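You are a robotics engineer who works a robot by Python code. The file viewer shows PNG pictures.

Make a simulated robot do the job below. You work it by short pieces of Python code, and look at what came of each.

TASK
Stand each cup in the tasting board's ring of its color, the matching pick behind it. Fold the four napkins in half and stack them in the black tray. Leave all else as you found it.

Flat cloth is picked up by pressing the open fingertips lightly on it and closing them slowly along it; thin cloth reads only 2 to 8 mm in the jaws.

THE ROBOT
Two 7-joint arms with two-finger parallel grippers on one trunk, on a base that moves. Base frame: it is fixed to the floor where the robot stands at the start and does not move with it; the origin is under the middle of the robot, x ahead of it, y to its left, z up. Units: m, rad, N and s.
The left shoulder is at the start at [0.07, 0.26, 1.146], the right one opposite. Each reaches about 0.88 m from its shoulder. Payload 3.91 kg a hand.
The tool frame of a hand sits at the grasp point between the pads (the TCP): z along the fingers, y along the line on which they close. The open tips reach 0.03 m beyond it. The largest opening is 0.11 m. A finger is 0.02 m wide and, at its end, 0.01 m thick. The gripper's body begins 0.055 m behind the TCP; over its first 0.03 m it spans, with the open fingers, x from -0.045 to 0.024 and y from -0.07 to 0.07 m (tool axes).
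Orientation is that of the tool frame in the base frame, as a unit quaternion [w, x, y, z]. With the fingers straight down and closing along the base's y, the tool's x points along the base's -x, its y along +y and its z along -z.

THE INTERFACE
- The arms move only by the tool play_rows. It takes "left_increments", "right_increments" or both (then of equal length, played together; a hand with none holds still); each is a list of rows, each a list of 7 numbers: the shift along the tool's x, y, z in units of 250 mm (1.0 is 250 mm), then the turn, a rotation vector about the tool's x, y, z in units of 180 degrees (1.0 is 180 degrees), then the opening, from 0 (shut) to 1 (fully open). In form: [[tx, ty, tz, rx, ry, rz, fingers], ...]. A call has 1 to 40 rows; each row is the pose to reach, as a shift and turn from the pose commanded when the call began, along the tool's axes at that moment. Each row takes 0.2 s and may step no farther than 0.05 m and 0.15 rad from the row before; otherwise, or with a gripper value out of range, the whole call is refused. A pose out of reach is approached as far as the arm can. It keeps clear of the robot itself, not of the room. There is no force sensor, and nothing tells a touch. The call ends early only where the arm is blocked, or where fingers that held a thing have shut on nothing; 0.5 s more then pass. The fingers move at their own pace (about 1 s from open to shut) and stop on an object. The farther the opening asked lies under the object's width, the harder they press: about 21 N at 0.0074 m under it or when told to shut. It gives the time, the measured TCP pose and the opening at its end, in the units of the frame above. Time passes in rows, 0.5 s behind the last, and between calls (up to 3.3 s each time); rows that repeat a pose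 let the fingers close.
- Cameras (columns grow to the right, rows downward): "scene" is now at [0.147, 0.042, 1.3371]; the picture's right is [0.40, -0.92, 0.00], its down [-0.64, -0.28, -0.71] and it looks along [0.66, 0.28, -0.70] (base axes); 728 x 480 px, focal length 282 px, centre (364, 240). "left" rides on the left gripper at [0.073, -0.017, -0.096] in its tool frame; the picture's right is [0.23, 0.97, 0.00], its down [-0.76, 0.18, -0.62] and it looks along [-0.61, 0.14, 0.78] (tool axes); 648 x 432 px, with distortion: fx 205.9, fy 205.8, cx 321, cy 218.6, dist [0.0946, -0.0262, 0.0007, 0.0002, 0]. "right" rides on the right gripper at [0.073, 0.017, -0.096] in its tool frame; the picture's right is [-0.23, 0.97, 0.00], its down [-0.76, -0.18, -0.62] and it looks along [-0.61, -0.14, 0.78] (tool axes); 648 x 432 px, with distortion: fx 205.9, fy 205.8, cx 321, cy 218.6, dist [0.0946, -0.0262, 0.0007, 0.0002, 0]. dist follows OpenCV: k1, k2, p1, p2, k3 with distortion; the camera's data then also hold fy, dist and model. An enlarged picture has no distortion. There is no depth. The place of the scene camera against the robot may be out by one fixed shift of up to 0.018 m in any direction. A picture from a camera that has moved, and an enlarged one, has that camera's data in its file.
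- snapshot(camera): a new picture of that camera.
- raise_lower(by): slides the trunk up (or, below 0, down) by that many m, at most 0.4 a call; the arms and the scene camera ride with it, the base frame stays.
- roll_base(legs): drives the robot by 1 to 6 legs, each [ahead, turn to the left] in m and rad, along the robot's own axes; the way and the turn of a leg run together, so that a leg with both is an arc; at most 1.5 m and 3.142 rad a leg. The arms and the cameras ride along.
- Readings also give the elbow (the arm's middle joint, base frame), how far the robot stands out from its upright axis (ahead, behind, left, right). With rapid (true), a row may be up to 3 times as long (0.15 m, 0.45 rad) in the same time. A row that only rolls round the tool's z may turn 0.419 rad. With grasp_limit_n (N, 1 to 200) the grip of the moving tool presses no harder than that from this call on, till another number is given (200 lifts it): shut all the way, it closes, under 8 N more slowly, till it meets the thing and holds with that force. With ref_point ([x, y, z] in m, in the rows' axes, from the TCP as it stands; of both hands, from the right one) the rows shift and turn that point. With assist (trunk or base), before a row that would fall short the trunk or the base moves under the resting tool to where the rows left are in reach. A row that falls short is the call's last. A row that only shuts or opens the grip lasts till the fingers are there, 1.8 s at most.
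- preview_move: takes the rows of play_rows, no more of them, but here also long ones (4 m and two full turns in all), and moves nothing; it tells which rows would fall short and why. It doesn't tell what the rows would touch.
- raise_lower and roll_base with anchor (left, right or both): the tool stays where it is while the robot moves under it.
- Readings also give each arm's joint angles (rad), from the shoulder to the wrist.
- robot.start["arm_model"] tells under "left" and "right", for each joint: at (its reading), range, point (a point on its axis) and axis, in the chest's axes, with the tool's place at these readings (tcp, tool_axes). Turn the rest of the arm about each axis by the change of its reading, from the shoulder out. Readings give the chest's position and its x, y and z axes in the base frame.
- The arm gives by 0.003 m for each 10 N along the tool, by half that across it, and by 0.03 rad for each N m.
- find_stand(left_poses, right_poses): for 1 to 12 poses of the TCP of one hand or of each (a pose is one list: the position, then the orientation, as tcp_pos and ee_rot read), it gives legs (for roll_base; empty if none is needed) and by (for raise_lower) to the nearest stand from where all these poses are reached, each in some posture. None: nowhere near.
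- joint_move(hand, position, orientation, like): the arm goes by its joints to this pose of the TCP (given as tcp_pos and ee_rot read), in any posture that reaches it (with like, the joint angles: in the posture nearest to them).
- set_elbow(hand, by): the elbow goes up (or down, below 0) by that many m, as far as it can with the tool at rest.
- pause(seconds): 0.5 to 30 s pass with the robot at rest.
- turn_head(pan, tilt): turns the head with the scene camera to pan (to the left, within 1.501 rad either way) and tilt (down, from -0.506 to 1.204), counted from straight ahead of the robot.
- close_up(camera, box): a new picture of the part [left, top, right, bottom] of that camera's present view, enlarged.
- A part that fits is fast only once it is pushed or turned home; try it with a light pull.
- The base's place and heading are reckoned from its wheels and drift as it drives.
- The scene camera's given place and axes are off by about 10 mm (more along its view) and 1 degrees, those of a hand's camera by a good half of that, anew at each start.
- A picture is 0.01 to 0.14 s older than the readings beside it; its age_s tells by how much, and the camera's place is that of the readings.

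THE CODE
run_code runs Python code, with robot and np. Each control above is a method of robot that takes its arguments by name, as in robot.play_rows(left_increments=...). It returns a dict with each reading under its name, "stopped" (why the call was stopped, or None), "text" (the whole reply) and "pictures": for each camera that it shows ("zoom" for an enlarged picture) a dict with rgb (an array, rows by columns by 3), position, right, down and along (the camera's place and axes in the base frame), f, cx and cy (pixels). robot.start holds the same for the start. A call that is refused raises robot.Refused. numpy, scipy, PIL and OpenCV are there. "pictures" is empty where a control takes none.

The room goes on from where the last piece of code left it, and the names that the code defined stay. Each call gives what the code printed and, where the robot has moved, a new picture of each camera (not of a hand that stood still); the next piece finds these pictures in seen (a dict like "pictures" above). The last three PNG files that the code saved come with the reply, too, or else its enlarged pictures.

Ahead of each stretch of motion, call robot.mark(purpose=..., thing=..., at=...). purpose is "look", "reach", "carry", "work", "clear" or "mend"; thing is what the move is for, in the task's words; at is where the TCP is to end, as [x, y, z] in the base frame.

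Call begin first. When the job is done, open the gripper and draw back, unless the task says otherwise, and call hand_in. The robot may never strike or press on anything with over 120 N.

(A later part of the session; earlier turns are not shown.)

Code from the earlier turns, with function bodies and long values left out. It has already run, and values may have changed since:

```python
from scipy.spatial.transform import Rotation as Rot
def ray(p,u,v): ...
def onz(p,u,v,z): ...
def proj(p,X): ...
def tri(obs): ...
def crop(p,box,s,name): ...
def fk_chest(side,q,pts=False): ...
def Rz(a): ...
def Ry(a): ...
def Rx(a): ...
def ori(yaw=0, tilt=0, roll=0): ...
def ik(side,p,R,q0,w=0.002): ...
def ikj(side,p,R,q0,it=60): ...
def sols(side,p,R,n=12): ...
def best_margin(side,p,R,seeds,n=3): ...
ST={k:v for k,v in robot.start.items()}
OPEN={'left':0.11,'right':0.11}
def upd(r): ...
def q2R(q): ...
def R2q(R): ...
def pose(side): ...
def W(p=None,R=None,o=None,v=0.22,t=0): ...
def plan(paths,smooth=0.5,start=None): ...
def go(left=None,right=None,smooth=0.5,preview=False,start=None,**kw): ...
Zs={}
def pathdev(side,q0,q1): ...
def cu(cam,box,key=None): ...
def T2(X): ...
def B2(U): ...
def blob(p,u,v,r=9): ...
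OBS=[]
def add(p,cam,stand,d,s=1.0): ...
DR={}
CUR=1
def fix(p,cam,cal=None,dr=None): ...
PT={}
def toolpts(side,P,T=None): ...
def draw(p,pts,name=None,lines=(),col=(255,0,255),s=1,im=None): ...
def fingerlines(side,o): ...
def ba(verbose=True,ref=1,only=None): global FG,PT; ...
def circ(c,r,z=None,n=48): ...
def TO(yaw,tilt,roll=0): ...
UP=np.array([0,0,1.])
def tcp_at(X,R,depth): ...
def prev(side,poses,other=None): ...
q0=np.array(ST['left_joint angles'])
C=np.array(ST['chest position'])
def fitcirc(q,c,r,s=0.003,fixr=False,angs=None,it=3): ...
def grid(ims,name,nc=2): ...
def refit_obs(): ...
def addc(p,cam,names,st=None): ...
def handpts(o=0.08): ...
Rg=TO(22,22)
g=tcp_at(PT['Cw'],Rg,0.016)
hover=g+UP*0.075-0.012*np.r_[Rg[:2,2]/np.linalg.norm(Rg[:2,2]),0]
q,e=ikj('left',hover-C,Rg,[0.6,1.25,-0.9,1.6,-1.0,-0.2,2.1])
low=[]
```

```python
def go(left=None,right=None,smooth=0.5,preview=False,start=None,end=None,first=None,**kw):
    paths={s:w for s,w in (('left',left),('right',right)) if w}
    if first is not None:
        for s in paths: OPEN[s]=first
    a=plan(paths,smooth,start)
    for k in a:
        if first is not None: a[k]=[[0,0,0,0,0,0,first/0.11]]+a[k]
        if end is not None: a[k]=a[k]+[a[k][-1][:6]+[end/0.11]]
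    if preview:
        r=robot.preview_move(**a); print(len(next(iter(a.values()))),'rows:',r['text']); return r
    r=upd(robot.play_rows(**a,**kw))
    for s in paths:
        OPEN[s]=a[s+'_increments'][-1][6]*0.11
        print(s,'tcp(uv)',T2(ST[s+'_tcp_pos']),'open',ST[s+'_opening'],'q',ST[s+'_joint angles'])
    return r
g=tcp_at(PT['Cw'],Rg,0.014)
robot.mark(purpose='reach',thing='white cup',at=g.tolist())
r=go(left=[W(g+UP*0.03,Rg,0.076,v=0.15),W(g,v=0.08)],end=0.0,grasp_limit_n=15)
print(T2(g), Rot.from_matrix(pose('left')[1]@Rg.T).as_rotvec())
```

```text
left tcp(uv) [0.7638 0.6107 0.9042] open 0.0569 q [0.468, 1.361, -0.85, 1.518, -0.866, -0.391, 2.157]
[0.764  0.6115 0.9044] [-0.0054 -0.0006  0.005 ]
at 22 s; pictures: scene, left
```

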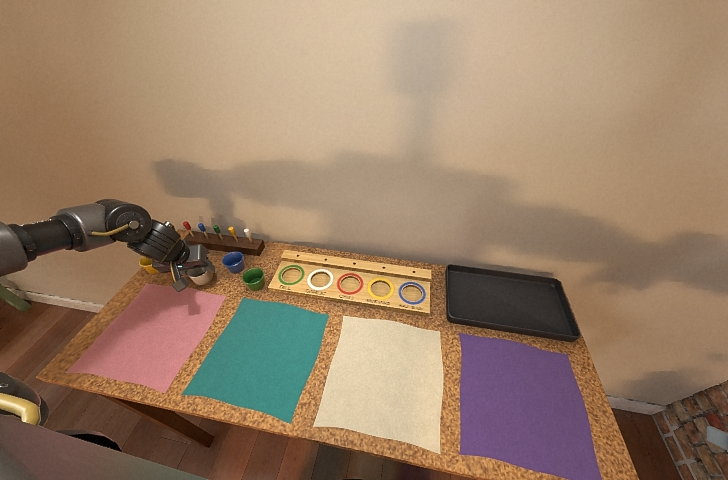

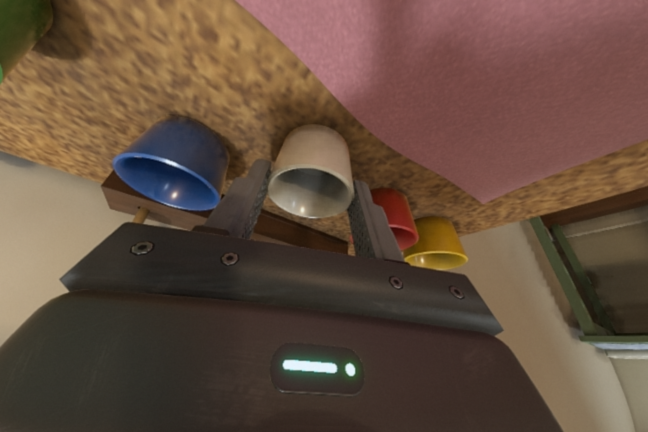

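```python
def inhand_cup(key=None):
    p=cu('left',[240,110,390,240],key); q=fix(p,'left'); P,R=pose('left'); c0=P+R[:,2]*0.014
    c,r,a,b=fitcirc(q,c0,0.0288,0.003); off=R.T@(c-P); print('rim in tool',off,'r',round(r,4),a,b); return off,q,c,r
off,q,c,r_=inhand_cup()
Rp=TO(-15,22); rim=PT['Rw'].copy(); rim[2]=0.9245; hp=rim-Rp@off
P,R=pose('left')
robot.mark(purpose='carry',thing='white cup',at=(hp-UP*0.024).tolist())
a_=P+UP*0.075; b_=hp.copy(); b_[2]=a_[2]
r=go(left=[W(P+UP*0.06,v=0.14),W(a_+(b_-a_)*0.12,v=0.2),W(a_+(b_-a_)*0.92,Rp),W(hp,v=0.12)])
off,q,c,r_=inhand_cup('l6a'); print(T2(c-PT['Rw']))
draw(q,[],'a.png',[circ(c,r_),circ(c,0.023,c[2]-0.0415),circ(PT['Rw'],0.027)],s=2);
```

```text
rim in tool [-0.0021 -0.0003  0.0149] r 0.0276 76 90
left tcp(uv) [0.8054 0.2739 0.937 ] open 0.0569 q [1.059, 0.873, -1.271, 1.752, -1.206, -0.59, 2.229]
rim in tool [-0.0008 -0.0002  0.0143] r 0.0289 66 83
[-0.002   0.0002  0.0531]
at 26 s; pictures: scene, left, a.png
```

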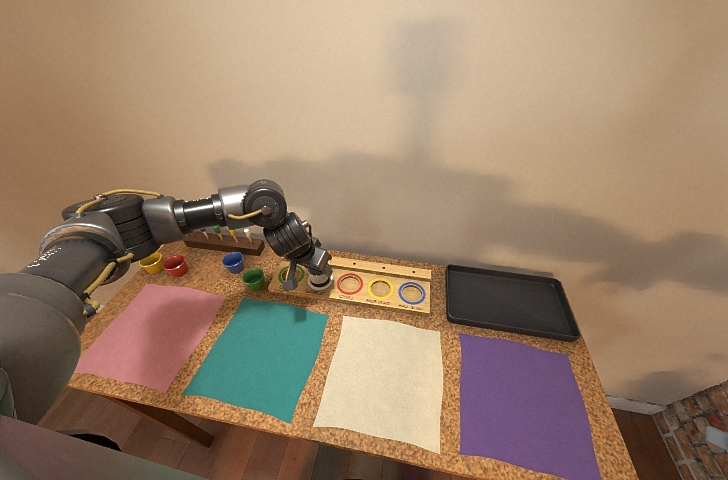

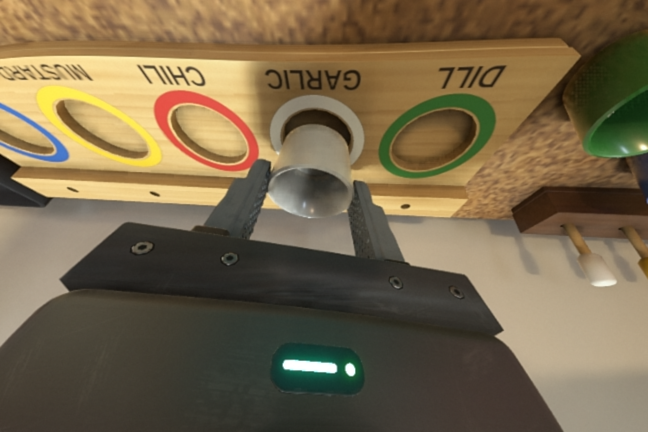

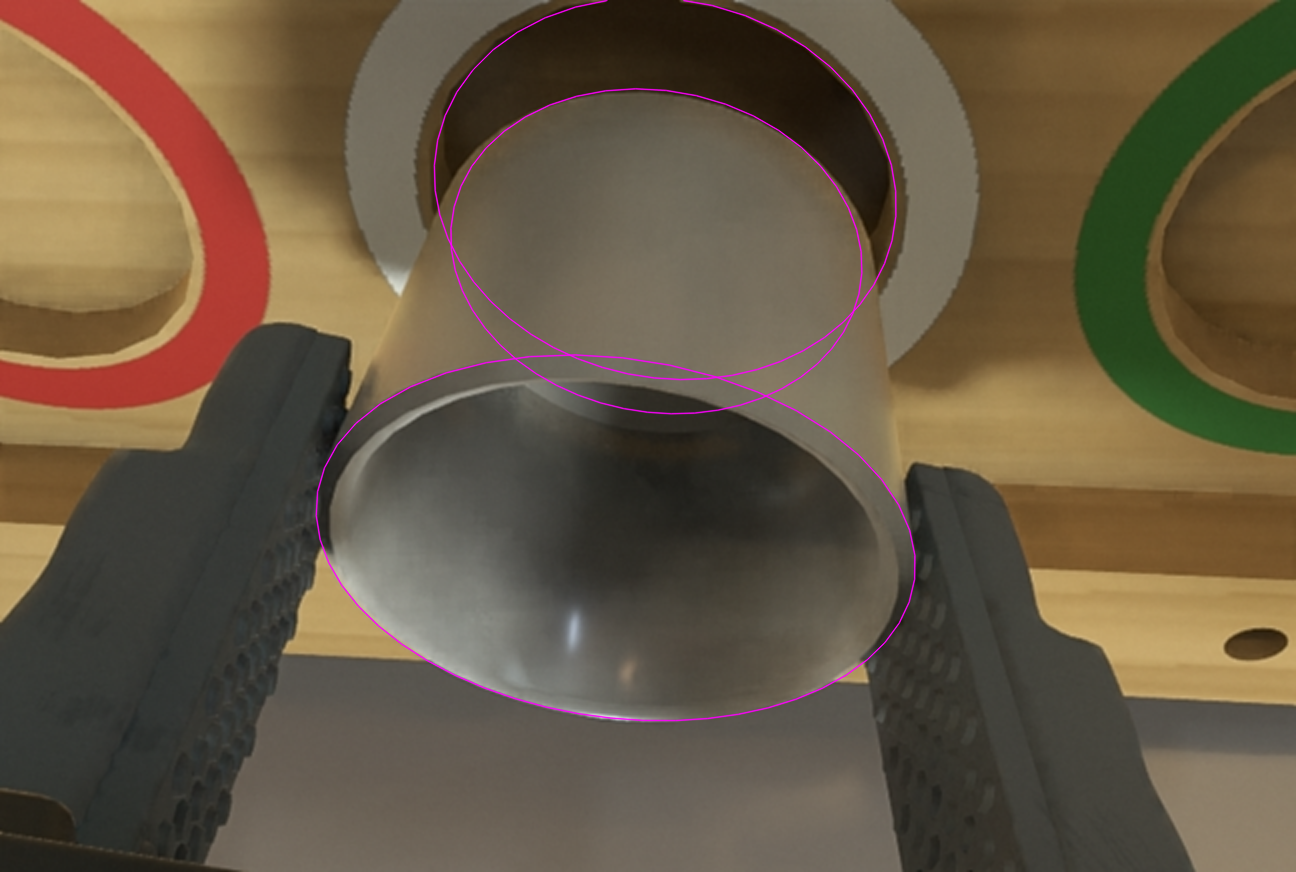

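```python
cu('left',[20,60,290,240],'l6b');cu('left',[350,70,560,230],'l6c')
addc(Zs['l6b'],'left',['Rr','Ry','Hb','Hy']);addc(Zs['l6c'],'left',['Rg','Hg'])
ba(only=('R','H'))
q=fix(Zs['l6a'],'left'); P,R=pose('left'); c,r_,_,_=fitcirc(q,c,0.0288,0.0015); d=PT['Rw']-c; d[2]=(PT['Rw'][2]-0.012+0.0415)-c[2]; print(T2(d))
```

```text
Rr [ 0.3178 -0.4218  0.    ] 0.0369 82 90
Ry [ 0.2277 -0.2704  0.    ] 0.0367 89 90
Hb [-0.1546  0.0194  0.    ]
Hy [-0.0833 -0.1739  0.    ]
Rg [ 0.4341 -0.7239  0.    ] 0.0368 90 90
Hg [ 0.1961 -0.8354  0.    ]
7 left 805 T_NL:0.2,-4.3
finger left [ 0.2 -0.3  0.5  0.1]
finger left [-0.4 -0.9 -0.5  0.6]
finger right [-0.9 -0.1  0.7 -0.8]
finger right [-0.1  1.   0.6 -0. ]
scene [ 0.0162 -0.0003  0.0119 -0.0005 -0.0073 -0.0101] sd [0.0015 0.0024 0.0017 0.003  0.002  0.0013]
left [ 0.0063  0.0047 -0.0053 -0.0055  0.01   -0.0013] sd [0.0002 0.0005 0.001  0.0015 0.0011 0.001 ]
right [-0.004  -0.0005  0.0142 -0.003  -0.0077 -0.0025] sd [0.0002 0.0005 0.001  0.002  0.0014 0.0013]
{0: array([0.0003, 0.0002, 0.007 ])} [0.0097 0.0297 0.0007]
Hb [0.8743 0.0137 0.8855] [0.0011 0.0007 0.0009]
Hg [0.8752 0.3573 0.8855] [0.0009 0.0004 0.0009]
Hr [0.8748 0.1855 0.8855] [0.0009 0.0005 0.0009]
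Hw [0.875  0.2714 0.8855] [0.0009 0.0005 0.0009]
Hy [0.8745 0.0996 0.8855] [0.001  0.0006 0.0009]
Rb [0.8126 0.0139 0.8709] [0.001  0.0007 0.0009]
Rg [0.8135 0.3575 0.8709] [0.0008 0.0004 0.0009]
Rr [0.8131 0.1857 0.8709] [0.0009 0.0005 0.0009]
Rw [0.8133 0.2716 0.8709] [0.0009 0.0004 0.0009]
Ry [0.8128 0.0998 0.8709] [0.001  0.0005 0.0009]
[ 0.002  -0.0005 -0.0236]
at 26 s; pictures: 059_zoom.png, 060_zoom.png
```

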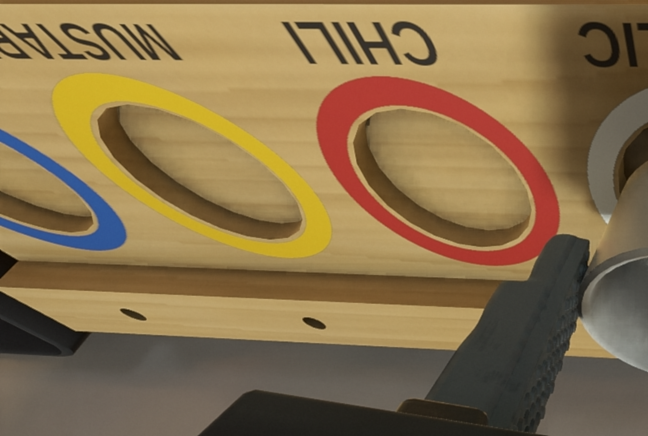

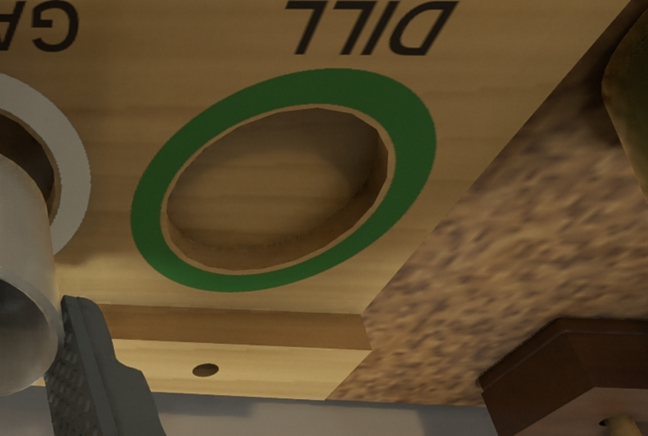

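```python
robot.mark(purpose='carry',thing='white cup',at=(P+d).tolist())
r=go(left=[W(P+[d[0],d[1],-0.006],Rp,v=0.05),W(P+d-UP*0.0005,v=0.04)],end=0.072)
p=cu('left',[240,110,390,240]); q=fix(p,'left'); c0=PT['Rw']+UP*0.0295; c,r_,a,b=fitcirc(q,c0,0.0288,0.002); print(T2(c-c0),r_,a,b)
def leanv(R): v=np.r_[R[:2,2],0]; return v/np.linalg.norm(v)
def reach_cup(n,yaw,name,o=0.074,preview=False):
    Rg=TO(yaw,22); g=tcp_at(PT['C'+n],Rg,0.014); P,R=pose('left'); a_=P+UP*0.05; b_=g.copy(); b_[2]=a_[2]
    if not preview: robot.mark(purpose='reach',thing=name,at=g.tolist())
    return go(left=[W(P+UP*0.04,v=0.14),W(a_+(b_-a_)*0.1),W(b_-UP*0.005,Rg,o),W(g+UP*0.028,v=0.12),W(g,v=0.07)],end=0.0,preview=preview)
reach_cup('r',42,'red cup',preview=True);
```

```text
left tcp(uv) [0.8071 0.2732 0.9131] open 0.072 q [1.016, 0.857, -1.281, 1.7, -1.133, -0.609, 2.154]
[ 0.003  -0.0002  0.    ] 0.029412231254697583 26 61
18 rows: every row is in reach
at 28 s; pictures: scene, left, 062_zoom.png
```

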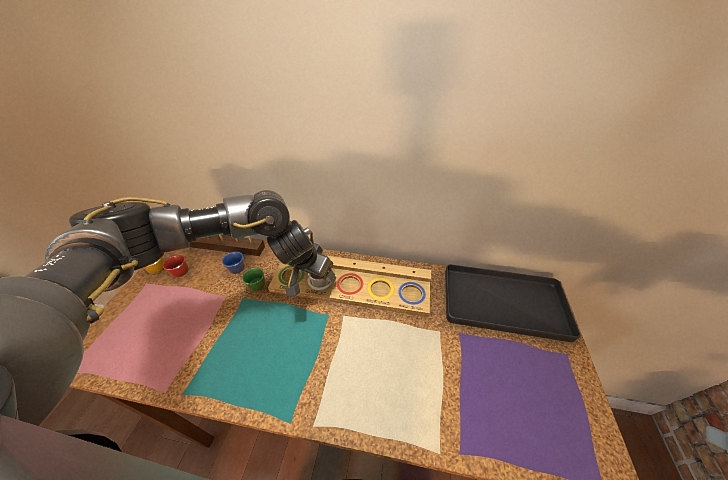

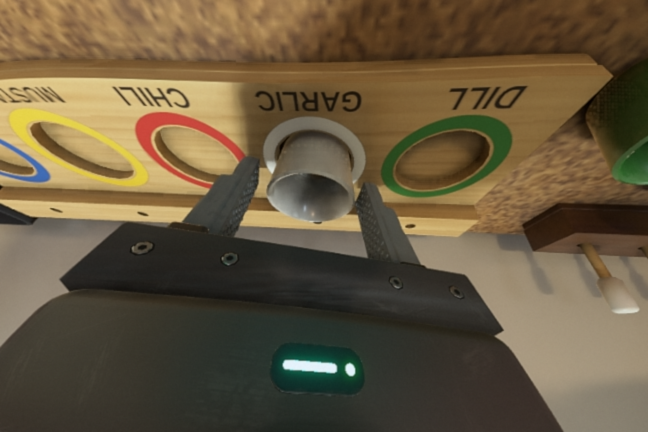

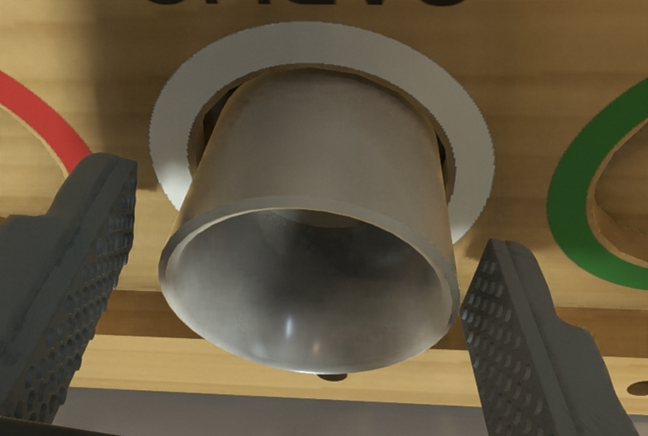

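```python
for dz in (0,0.001,0.002,0.003):
    c,r_,a,b=fitcirc(q,c0+UP*dz+B2([0.003-dz*1.7,0,0]),0.0288,0.0015); print(dz,T2(c-c0),round(r_,4),a,b)
r=reach_cup('r',42,'red cup')
p=cu('scene',[290,255,350,305]); q=fix(p,'scene')
for dz in (0,0.002):
    c,r_,a,b=fitcirc(q,c0+UP*dz,0.0288,0.003); print(dz,T2(c-c0),round(r_,4),a,b)
```

```text
0 [ 0.0047 -0.0001  0.    ] 0.0301 65 81
0.001 [0.0032 0.0001 0.001 ] 0.0297 66 81
0.002 [0.0018 0.0004 0.002 ] 0.0293 67 83
0.003 [0.0003 0.0006 0.003 ] 0.029 69 85
left tcp(uv) [0.7772 0.6947 0.9047] open 0.0 q [0.827, 1.339, -1.255, 1.216, -0.862, -0.286, 2.363]
0 [0.0011 0.0018 0.    ] 0.0291 84 89
0.002 [-0.0004  0.0011  0.002 ] 0.029 84 89
at 34 s; pictures: scene, left, 066_zoom.png
```

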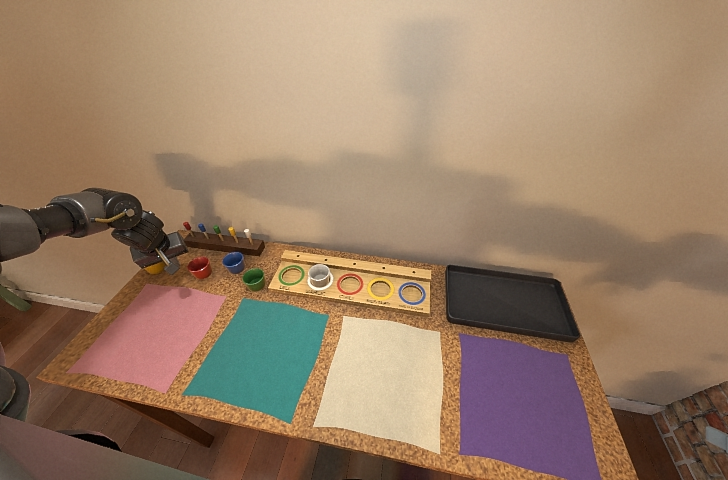

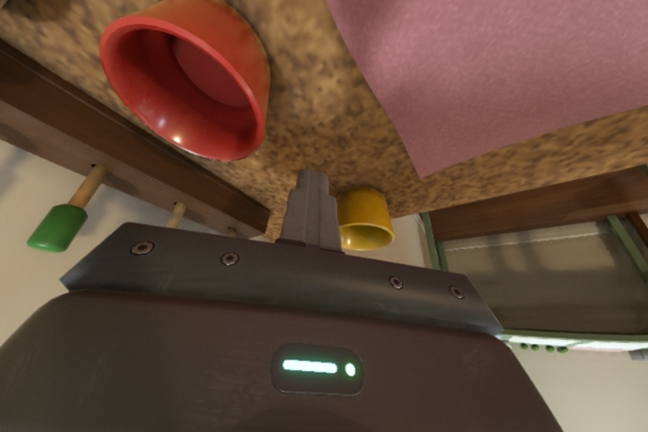

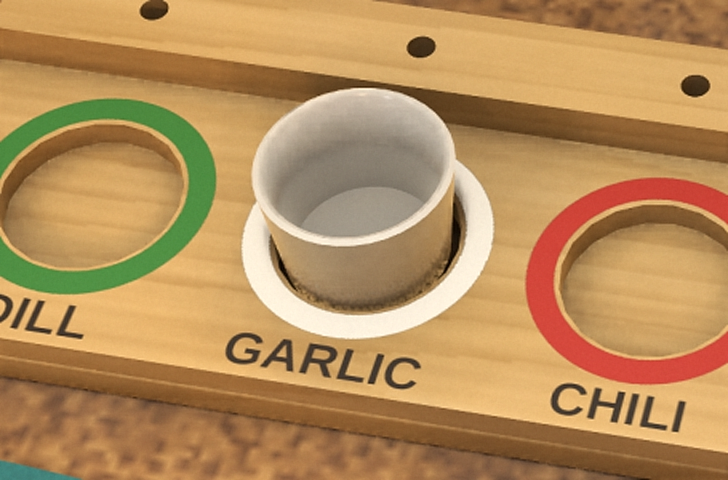

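```python
print(r['text'])
S7=dict(seen)
p1=cu('left',[80,0,300,170],'l7a');p2=cu('left',[270,150,430,270],'l7b');p3=cu('scene',[130,215,280,314],'s7a')
q=fix(p3,'scene'); cr=onz(fix(S7['scene'],'scene'),199,264,0.8915); cr,rr,a,b=fitcirc(q,cr,0.0288,0.006); print('red',T2(cr),rr,a,b)
for n in 'bg':
    c,rr,a,b=fitcirc(q,PT['C'+n],0.0288,0.003); print(n,T2(c-PT['C'+n]),rr,a,b)
q=fix(p1,'left'); c,rr,a,b=fitcirc(q,cr,0.0288,0.004); print('red',T2(c),rr,a,b)
q=fix(p2,'left'); c,rr,a,b=fitcirc(q,PT['Cy'],0.0288,0.006); print('yellow',T2(c-PT['Cy']),rr,a,b)
i2=draw(q,[],lines=[circ(PT['Cy'],0.0288),circ(PT['Cy'],0.023,0.85)])
grid([p1['rgb'],i2,p3['rgb']],'a.png')
```

```text
t: 33.7
left_tcp_pos: [0.5936, 0.8569, 0.9047]
left_ee_rot: [0.169, -0.461, 0.867, 0.088]
left_opening: 0.0
left_joint angles: [0.827, 1.339, -1.255, 1.216, -0.862, -0.286, 2.363]
left_elbow: [0.33, 0.736, 1.255]
right_tcp_pos: [0.6116, -0.3373, 1.0503]
right_ee_rot: [0.323, -0.121, 0.938, 0.043]
right_opening: 0.11
right_joint angles: [0.316, 1.511, -0.534, 2.206, -0.768, -0.368, 1.77]
right_elbow: [0.268, -0.522, 1.298]
left joints allow a turn about the tool's z of: [5.585, -0.698]
trunk travel left (down, up): [-0.836, 0.104]
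robot x, y, heading: [0.1625, 0.1142, -0.01]
stands out: [0.49, 0.28, 0.78, 0.71]
chest position: [0.1644, 0.1154, 1.3264]
chest axes: [[1.0, -0.0058, -0.0001], [0.0058, 1.0, -0.0001], [0.0001, 0.0001, 1.0]]
head pan, tilt: [0.407, 0.775]
red [0.7887 0.6274 0.8915] 0.02755271254312255 46 90
b [-0.0009  0.0002  0.    ] 0.028970296951673656 82 90
g [-0.0003  0.0013  0.    ] 0.027681744897679723 48 90
red [0.7883 0.6256 0.8915] 0.028842901263444666 82 90
yellow [0.0006 0.0014 0.    ] 0.027600028063085476 60 68
at 34 s; pictures: a.png
```

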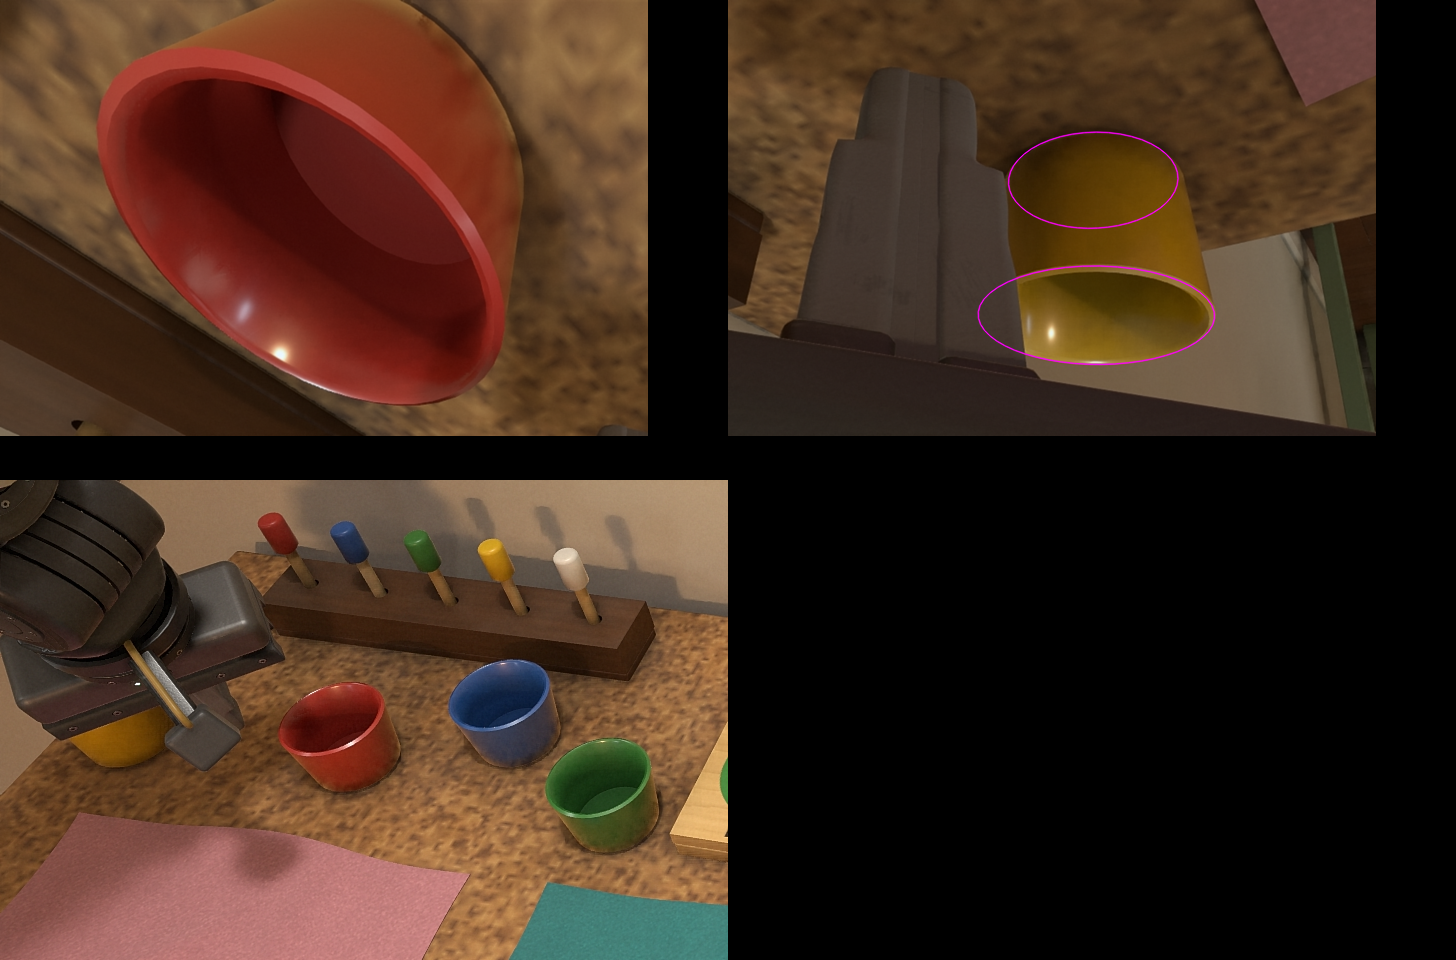

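```python
OBS[:]=[o for o in OBS if o[3]!='Cr']; PT['Cr']=B2([0.7883,0.6256,0.8915]); CR=PT.pop('Cr')
def hover_cup(X,yaw,name,o=0.088,purpose='reach',lift=0.05):
    global Rg,g
    Rg=TO(yaw,22); g=tcp_at(X,Rg,0.014); P,R=pose('left'); a_=P+UP*lift; b_=g.copy(); b_[2]=a_[2]; D=np.linalg.norm(b_-a_); e=(b_-a_)/D
    robot.mark(purpose=purpose,thing=name,at=g.tolist())
    return go(left=[W(P+UP*(lift-0.008),v=0.12),W(a_+e*min(0.03,D*0.25),v=0.16),W(b_-e*min(0.025,D*0.25),Rg,o),W(g+UP*0.04,v=0.09)])
def check_cup(X):
    q0=fix(robot.snapshot(camera='left')['pictures']['left'],'left'); u,v=proj(q0,X)
    p=cu('left',[u-85,max(v-70,0),u+85,max(v-70,0)+115]); q=fix(p,'left'); c,rr,a,b=fitcirc(q,X,0.0288,0.002); print('cup off',T2(c-X)*1000,round(rr,4),a,b)
    draw(q,[],'a.png',[circ(X,0.0288)]); return c
r=hover_cup(PT['Cy'],35,'yellow cup',purpose='mend',lift=0.048)
c=check_cup(PT['Cy']); print(T2(pose('left')[0]-g))
```

```text
left tcp(uv) [0.7765 0.7695 0.9456] open 0.0876 q [0.873, 1.386, -1.222, 0.988, -0.876, -0.087, 2.016]
cup off [-0.3404 -0.1147  0.    ] 0.0287 77 90
[-0.0002 -0.0004  0.041 ]
at 35 s; pictures: scene, left, a.png
```

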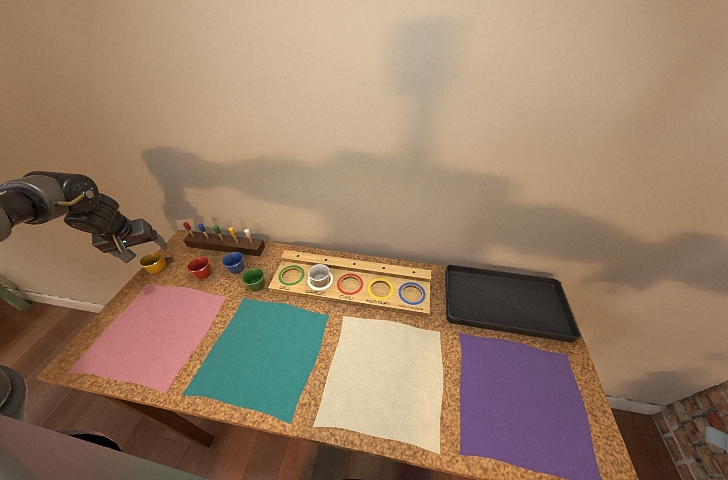

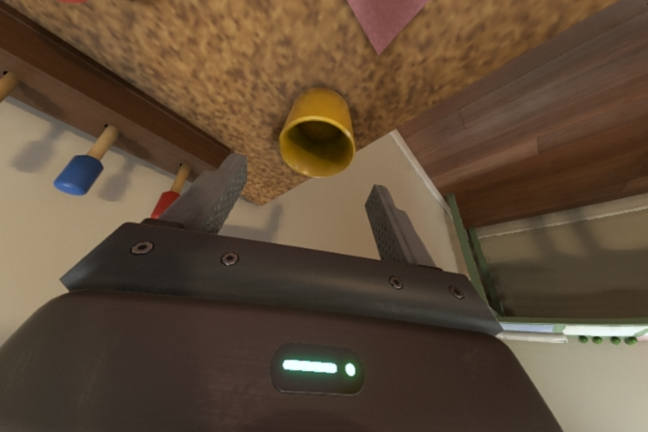

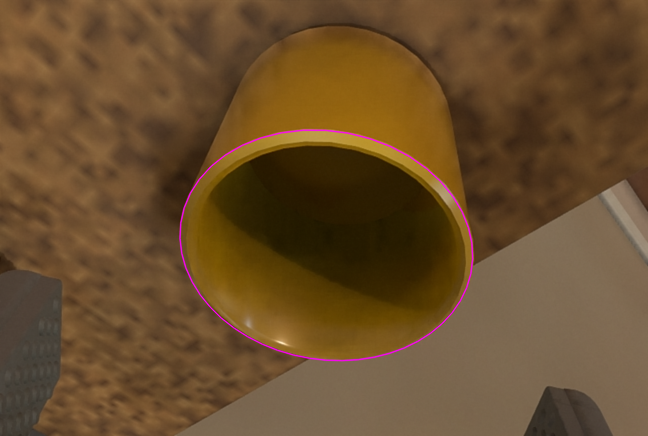

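```python
def close_rows(side,ops,**kw):
    sides=[side] if isinstance(side,str) else side
    r=upd(robot.play_rows(**{s+'_increments':[[0,0,0,0,0,0,o/0.11] for o in ops] for s in sides},**kw))
    for s in sides: OPEN[s]=ops[-1]; print(s,'open',ST[s+'_opening'])
    return r
def grasp_cup(name):
    robot.mark(purpose='reach',thing=name,at=g.tolist())
    go(left=[W(g+UP*0.012,Rg,v=0.09),W(g,o=0.078,v=0.05)],smooth=0.4)
    r=close_rows('left',[0.0],grasp_limit_n=7)
    return r
r=grasp_cup('yellow cup')
```

```text
left tcp(uv) [0.7771 0.77   0.9041] open 0.0783 q [0.794, 1.319, -1.236, 0.902, -0.771, -0.049, 2.009]
left open 0.0567
at 39 s; pictures: scene, left
```

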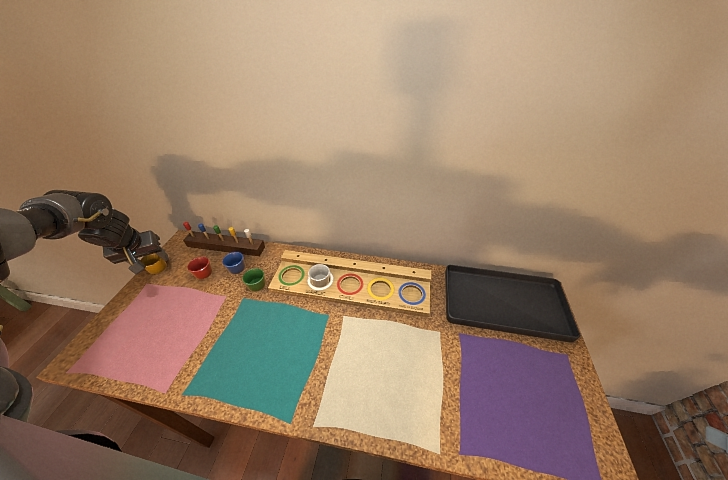

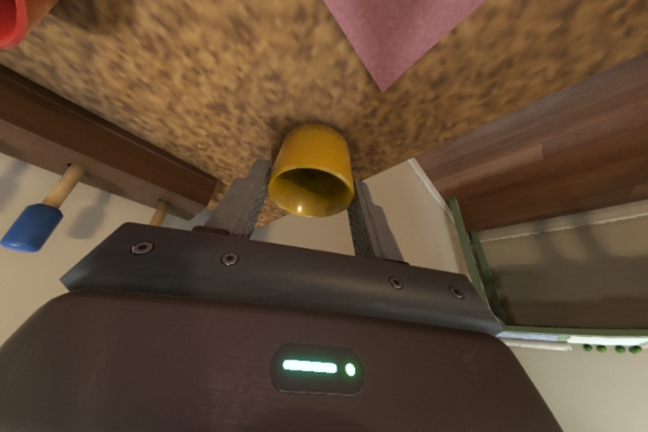

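```python
OFF=np.array([-0.0005,-0.0002,0.014]); SEAT=0.9025
def carry_cup(n,yaw,name,lift=0.085):
    global Rp
    Rp=TO(yaw,22); rim=PT['R'+n].copy(); rim[2]=0.930; hp=rim-Rp@OFF; P,R=pose('left')
    a_=P+UP*lift; b_=hp.copy(); b_[2]=a_[2]; D=np.linalg.norm(b_-a_); e=(b_-a_)/D
    robot.mark(purpose='carry',thing=name,at=(hp-UP*(0.930-SEAT)).tolist())
    r=go(left=[W(P+UP*(lift-0.015),v=0.13),W(a_+e*0.025,v=0.16),W(b_-e*0.03,Rp,v=0.21),W(b_-UP*0.012,v=0.09),W(hp,v=0.07)],grasp_limit_n=12)
    off,q,c,r_=inhand_cup(); print('rim - ring',T2(c-PT['R'+n]))
    draw(q,[],'a.png',[circ(c,r_),circ(c,0.023,c[2]-0.0415),circ(PT['R'+n],0.027),circ(PT['R'+n],0.0366)]); return c
c=carry_cup('y',-22,'yellow cup')
```

```text
left tcp(uv) [0.8075 0.1021 0.9456] open 0.0564 q [1.314, 0.476, -1.607, 1.592, -1.166, -0.534, 2.436]
rim in tool [-0.0006 -0.0001  0.0143] r 0.0287 62 90
rim - ring [ 0.0002 -0.      0.0617]
at 44 s; pictures: scene, left, a.png
```

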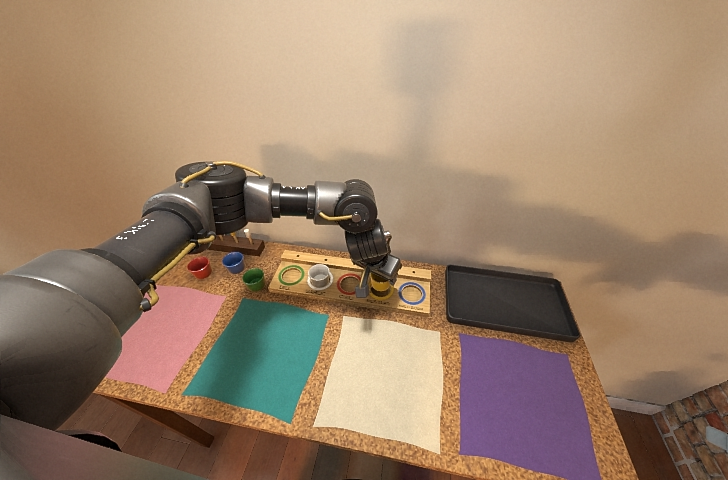

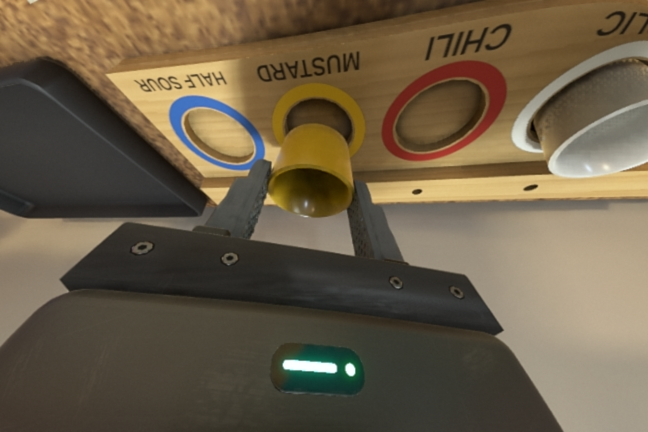

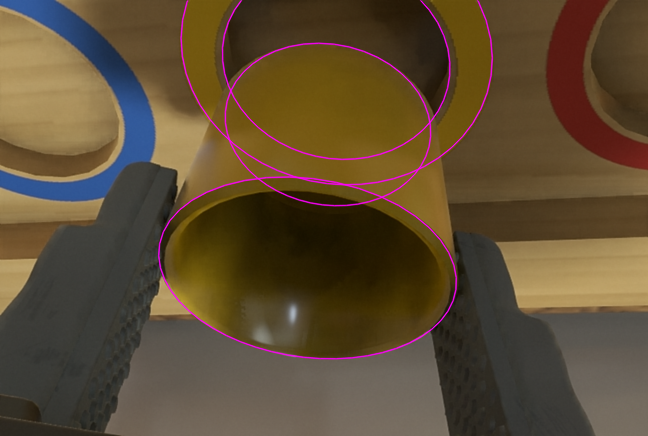

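```python
cu('left',[140,75,300,190],'l8a');cu('left',[365,45,565,215],'l8b')
addc(Zs['l8a'],'left',['Rb']);addc(Zs['l8b'],'left',['Rr','Hr','Hw'])
def place_cup(n,c,name):
    P,R=pose('left'); d=PT['R'+n]-c; d[2]=SEAT-c[2]
    robot.mark(purpose='carry',thing=name,at=(P+d).tolist())
    go(left=[W(P+[d[0],d[1],d[2]+0.012],Rp,v=0.06),W(P+d,v=0.035)],smooth=0.4)
    robot.mark(purpose='clear',thing=name,at=(P+d+UP*0.05).tolist())
    close_rows('left',[0.072])
place_cup('y',c,'yellow cup')
r=hover_cup(CR,0,'red cup',o=0.082)
c=check_cup(CR); print(T2(pose('left')[0]-g))
```

```text
Rb [ 0.6523 -0.0906  0.    ] 0.0369 82 84
Rr [ 0.6874 -0.1351  0.    ] 0.037 90 90
Hr [ 0.5939 -0.194   0.    ]
Hw [ 0.7338 -0.1846  0.    ]
left tcp(uv) [0.8069 0.102  0.9161] open 0.0564 q [1.26, 0.469, -1.625, 1.548, -1.089, -0.571, 2.365]
left open 0.0723
left tcp(uv) [0.7815 0.6268 0.9452] open 0.0824 q [1.082, 1.45, -1.518, 1.454, -0.761, -0.096, 1.792]
cup off [0.5747 0.0991 0.    ] 0.0288 84 90
[-0.0015  0.0012  0.0407]
at 50 s; pictures: scene, left, a.png
```

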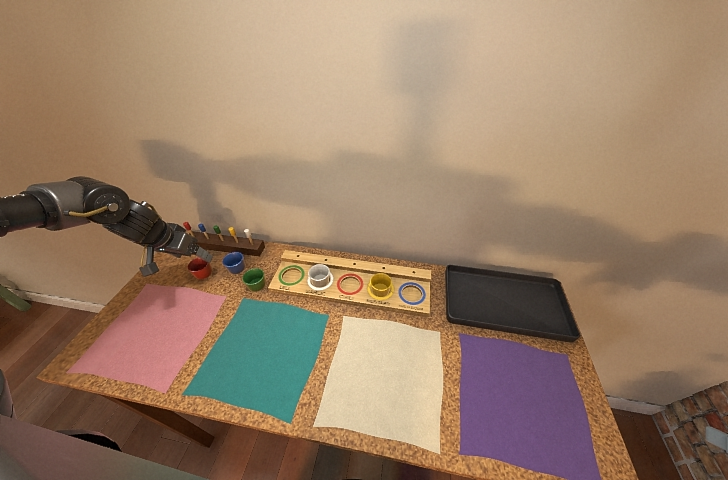

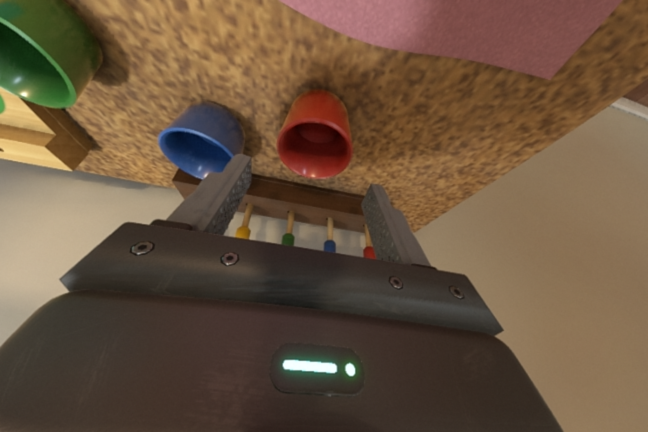

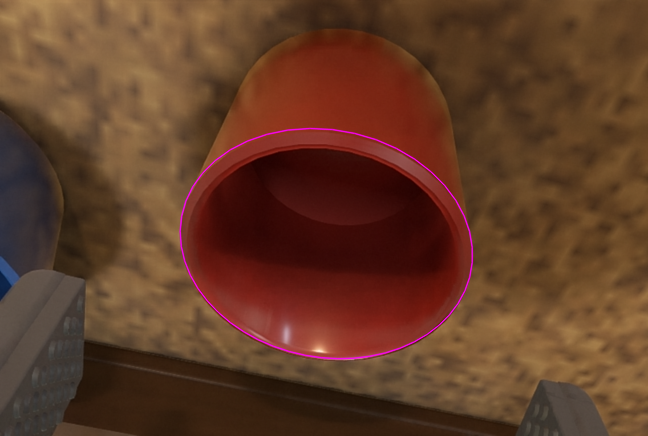

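```python
r=grasp_cup('red cup')
if 0.054<ST['left_opening']<0.06: c=carry_cup('r',-24,'red cup')
```

```text
left tcp(uv) [0.7837 0.6252 0.9044] open 0.0783 q [1.096, 1.391, -1.674, 1.384, -0.623, -0.072, 1.805]
left open 0.0575
left tcp(uv) [0.8093 0.1886 0.9435] open 0.0569 q [1.288, 0.705, -1.593, 1.712, -1.093, -0.508, 2.272]
rim in tool [-0.0003 -0.      0.0141] r 0.0287 68 90
rim - ring [0.0013 0.0006 0.0596]
at 58 s; pictures: scene, left, a.png
```

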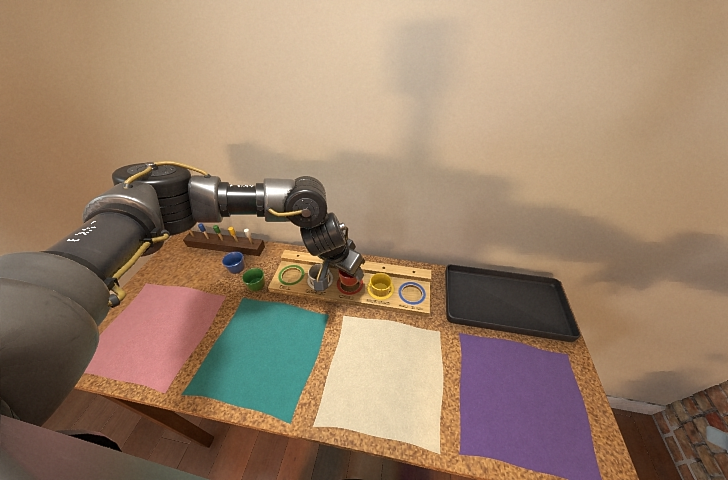

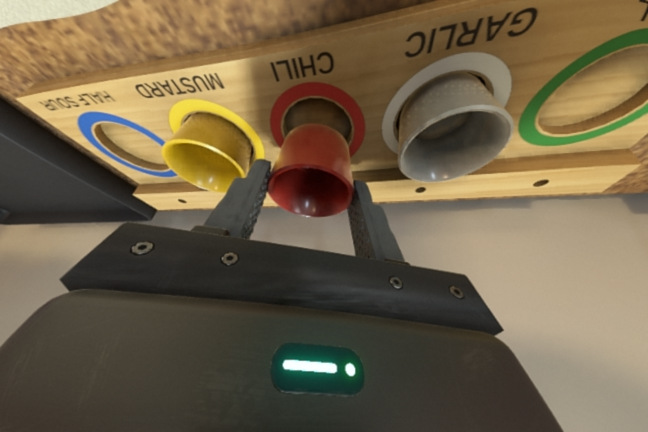

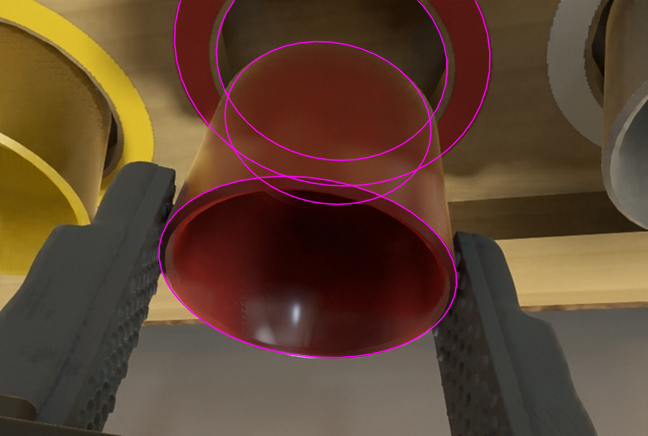

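```python
cu('left',[400,120,600,230],'l9a');addc(Zs['l9a'],'left',['Hw','Hg'])
cu('left',[70,100,250,220],'l9b');addc(Zs['l9b'],'left',['Hb'])
place_cup('r',c,'red cup')
r=hover_cup(PT['Cb'],0,'blue cup',o=0.082)
c=check_cup(PT['Cb']); print(T2(pose('left')[0]-g))
```

```text
Hw [ 0.4253 -0.1228  0.    ]
Hg [ 0.4907 -0.19    0.    ]
Hb [0.2672 0.0899 0.    ]
left tcp(uv) [0.8078 0.1878 0.9165] open 0.0569 q [1.232, 0.695, -1.602, 1.67, -1.025, -0.536, 2.215]
left open 0.072
left tcp(uv) [0.8187 0.5377 0.9466] open 0.0819 q [1.199, 1.306, -1.56, 1.529, -0.862, -0.239, 1.962]
cup off [0.187  0.2823 0.    ] 0.0289 84 90
[0.0001 0.0003 0.042 ]
at 63 s; pictures: scene, left, a.png
```

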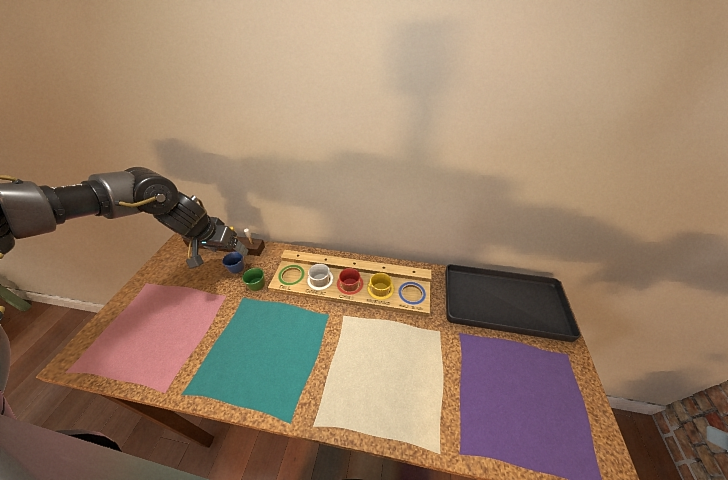

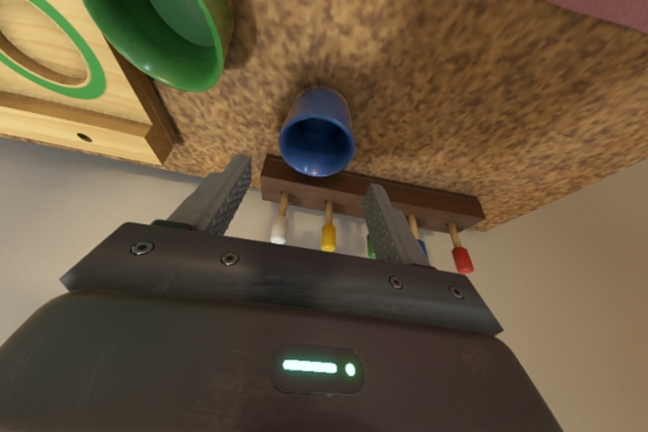

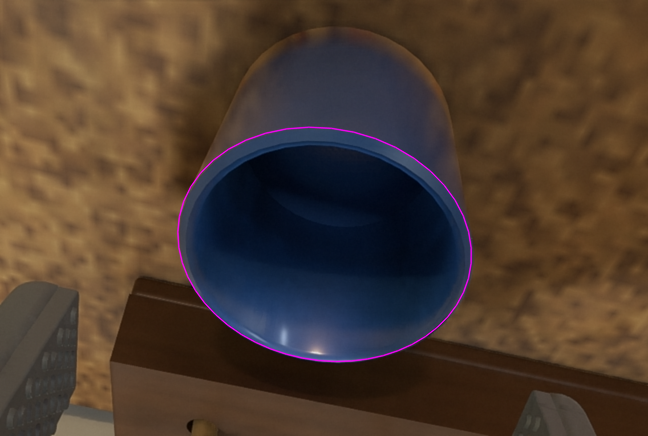

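```python
cu('left',[245,165,385,259],'l10a');cu('left',[380,185,520,285],'l10b')
r=grasp_cup('blue cup')
if 0.054<ST['left_opening']<0.06: c=carry_cup('b',-25,'blue cup')
```

```text
left tcp(uv) [0.819  0.5374 0.9042] open 0.078 q [1.107, 1.258, -1.58, 1.456, -0.749, -0.234, 1.93]
left open 0.0575
left tcp(uv) [0.8069 0.0161 0.9401] open 0.0572 q [1.326, 0.257, -1.63, 1.393, -1.152, -0.517, 2.403]
rim in tool [-0.0009  0.0002  0.0144] r 0.0276 72 90
rim - ring [ 0.0001 -0.0003  0.0562]
at 72 s; pictures: scene, left, a.png
```

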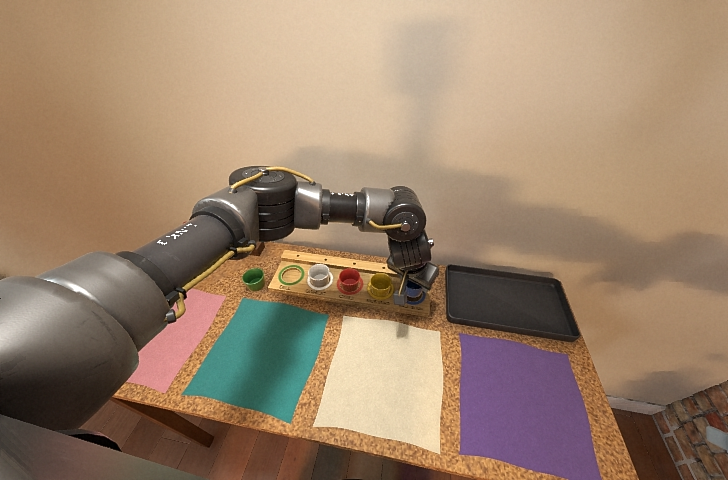

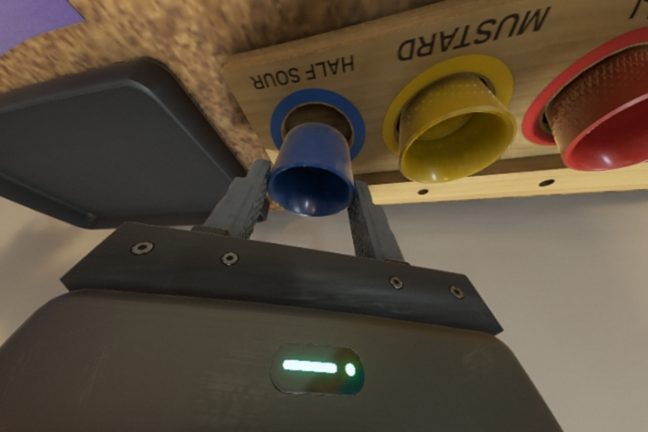

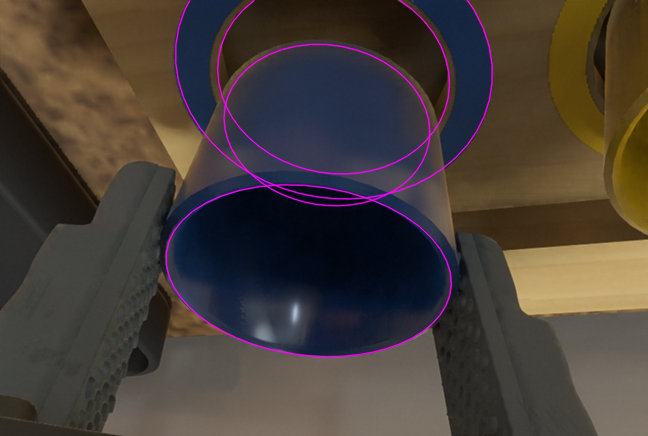

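```python
cu('left',[400,120,600,230],'l11a');addc(Zs['l11a'],'left',['Hy','Hr'])
cu('left',[0,40,280,240],'l11b')
c=c-B2([0.0005,0,0])
place_cup('b',c,'blue cup')
r=hover_cup(PT['Cg']+UP*0.0015,-20,'green cup',o=0.08)
c=check_cup(PT['Cg']); print(T2(pose('left')[0]-g))
```

```text
Hy [ 0.5027 -0.4056  0.    ]
Hr [ 0.5835 -0.3614  0.    ]
left tcp(uv) [0.8074 0.0159 0.9166] open 0.0572 q [1.285, 0.253, -1.639, 1.346, -1.093, -0.525, 2.356]
left open 0.072
left tcp(uv) [0.7719 0.4536 0.946 ] open 0.0801 q [1.162, 1.325, -1.555, 1.799, -0.84, -0.286, 1.817]
cup off [-0.0358 -0.1599  0.    ] 0.0289 86 90
[0.0006 0.0011 0.0401]
at 77 s; pictures: scene, left, a.png
```

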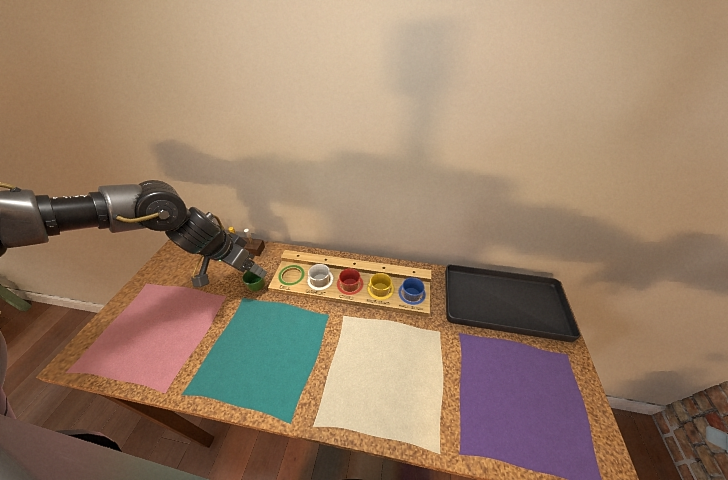

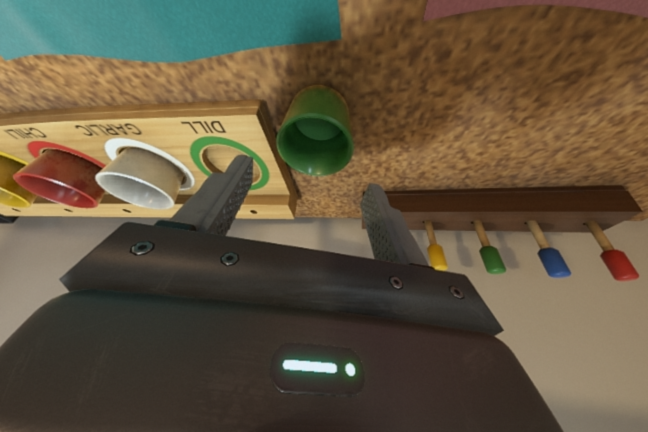

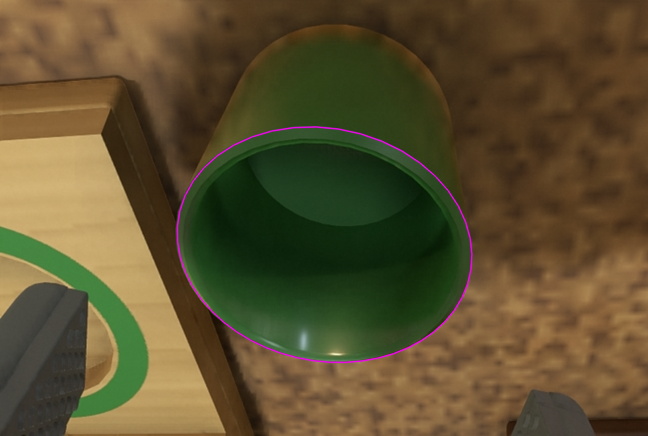

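```python
cu('left',[410,195,530,290],'l12a');cu('left',[510,195,648,295],'l12b')
r=grasp_cup('green cup')
P,R=pose('left'); OFF=R.T@(PT['Cg']-P); OFF[1]=-0.0001; print(OFF)
def inhand_cup(key=None):
    p=cu('left',[240,110,390,240],key); q=fix(p,'left'); P,R=pose('left'); c0=P+R@OFF
    c,r,a,b=fitcirc(q,c0,0.0288,0.0012); off=R.T@(c-P); print('rim in tool',off,'r',round(r,4),a,b); return off,q,c,r
if 0.054<ST['left_opening']<0.06: c=carry_cup('g',-20,'green cup',lift=0.055)
```

```text
left tcp(uv) [0.7714 0.452  0.9056] open 0.0801 q [1.131, 1.278, -1.649, 1.735, -0.716, -0.302, 1.782]
left open 0.0572
[ 0.0005 -0.0001  0.0151]
left tcp(uv) [0.8086 0.3595 0.9444] open 0.0567 q [1.227, 1.086, -1.555, 1.752, -0.96, -0.386, 1.998]
rim in tool [ 0.0008 -0.0002  0.015 ] r 0.0286 65 86
rim - ring [-0.0005  0.0002  0.0593]
at 83 s; pictures: scene, left, a.png
```

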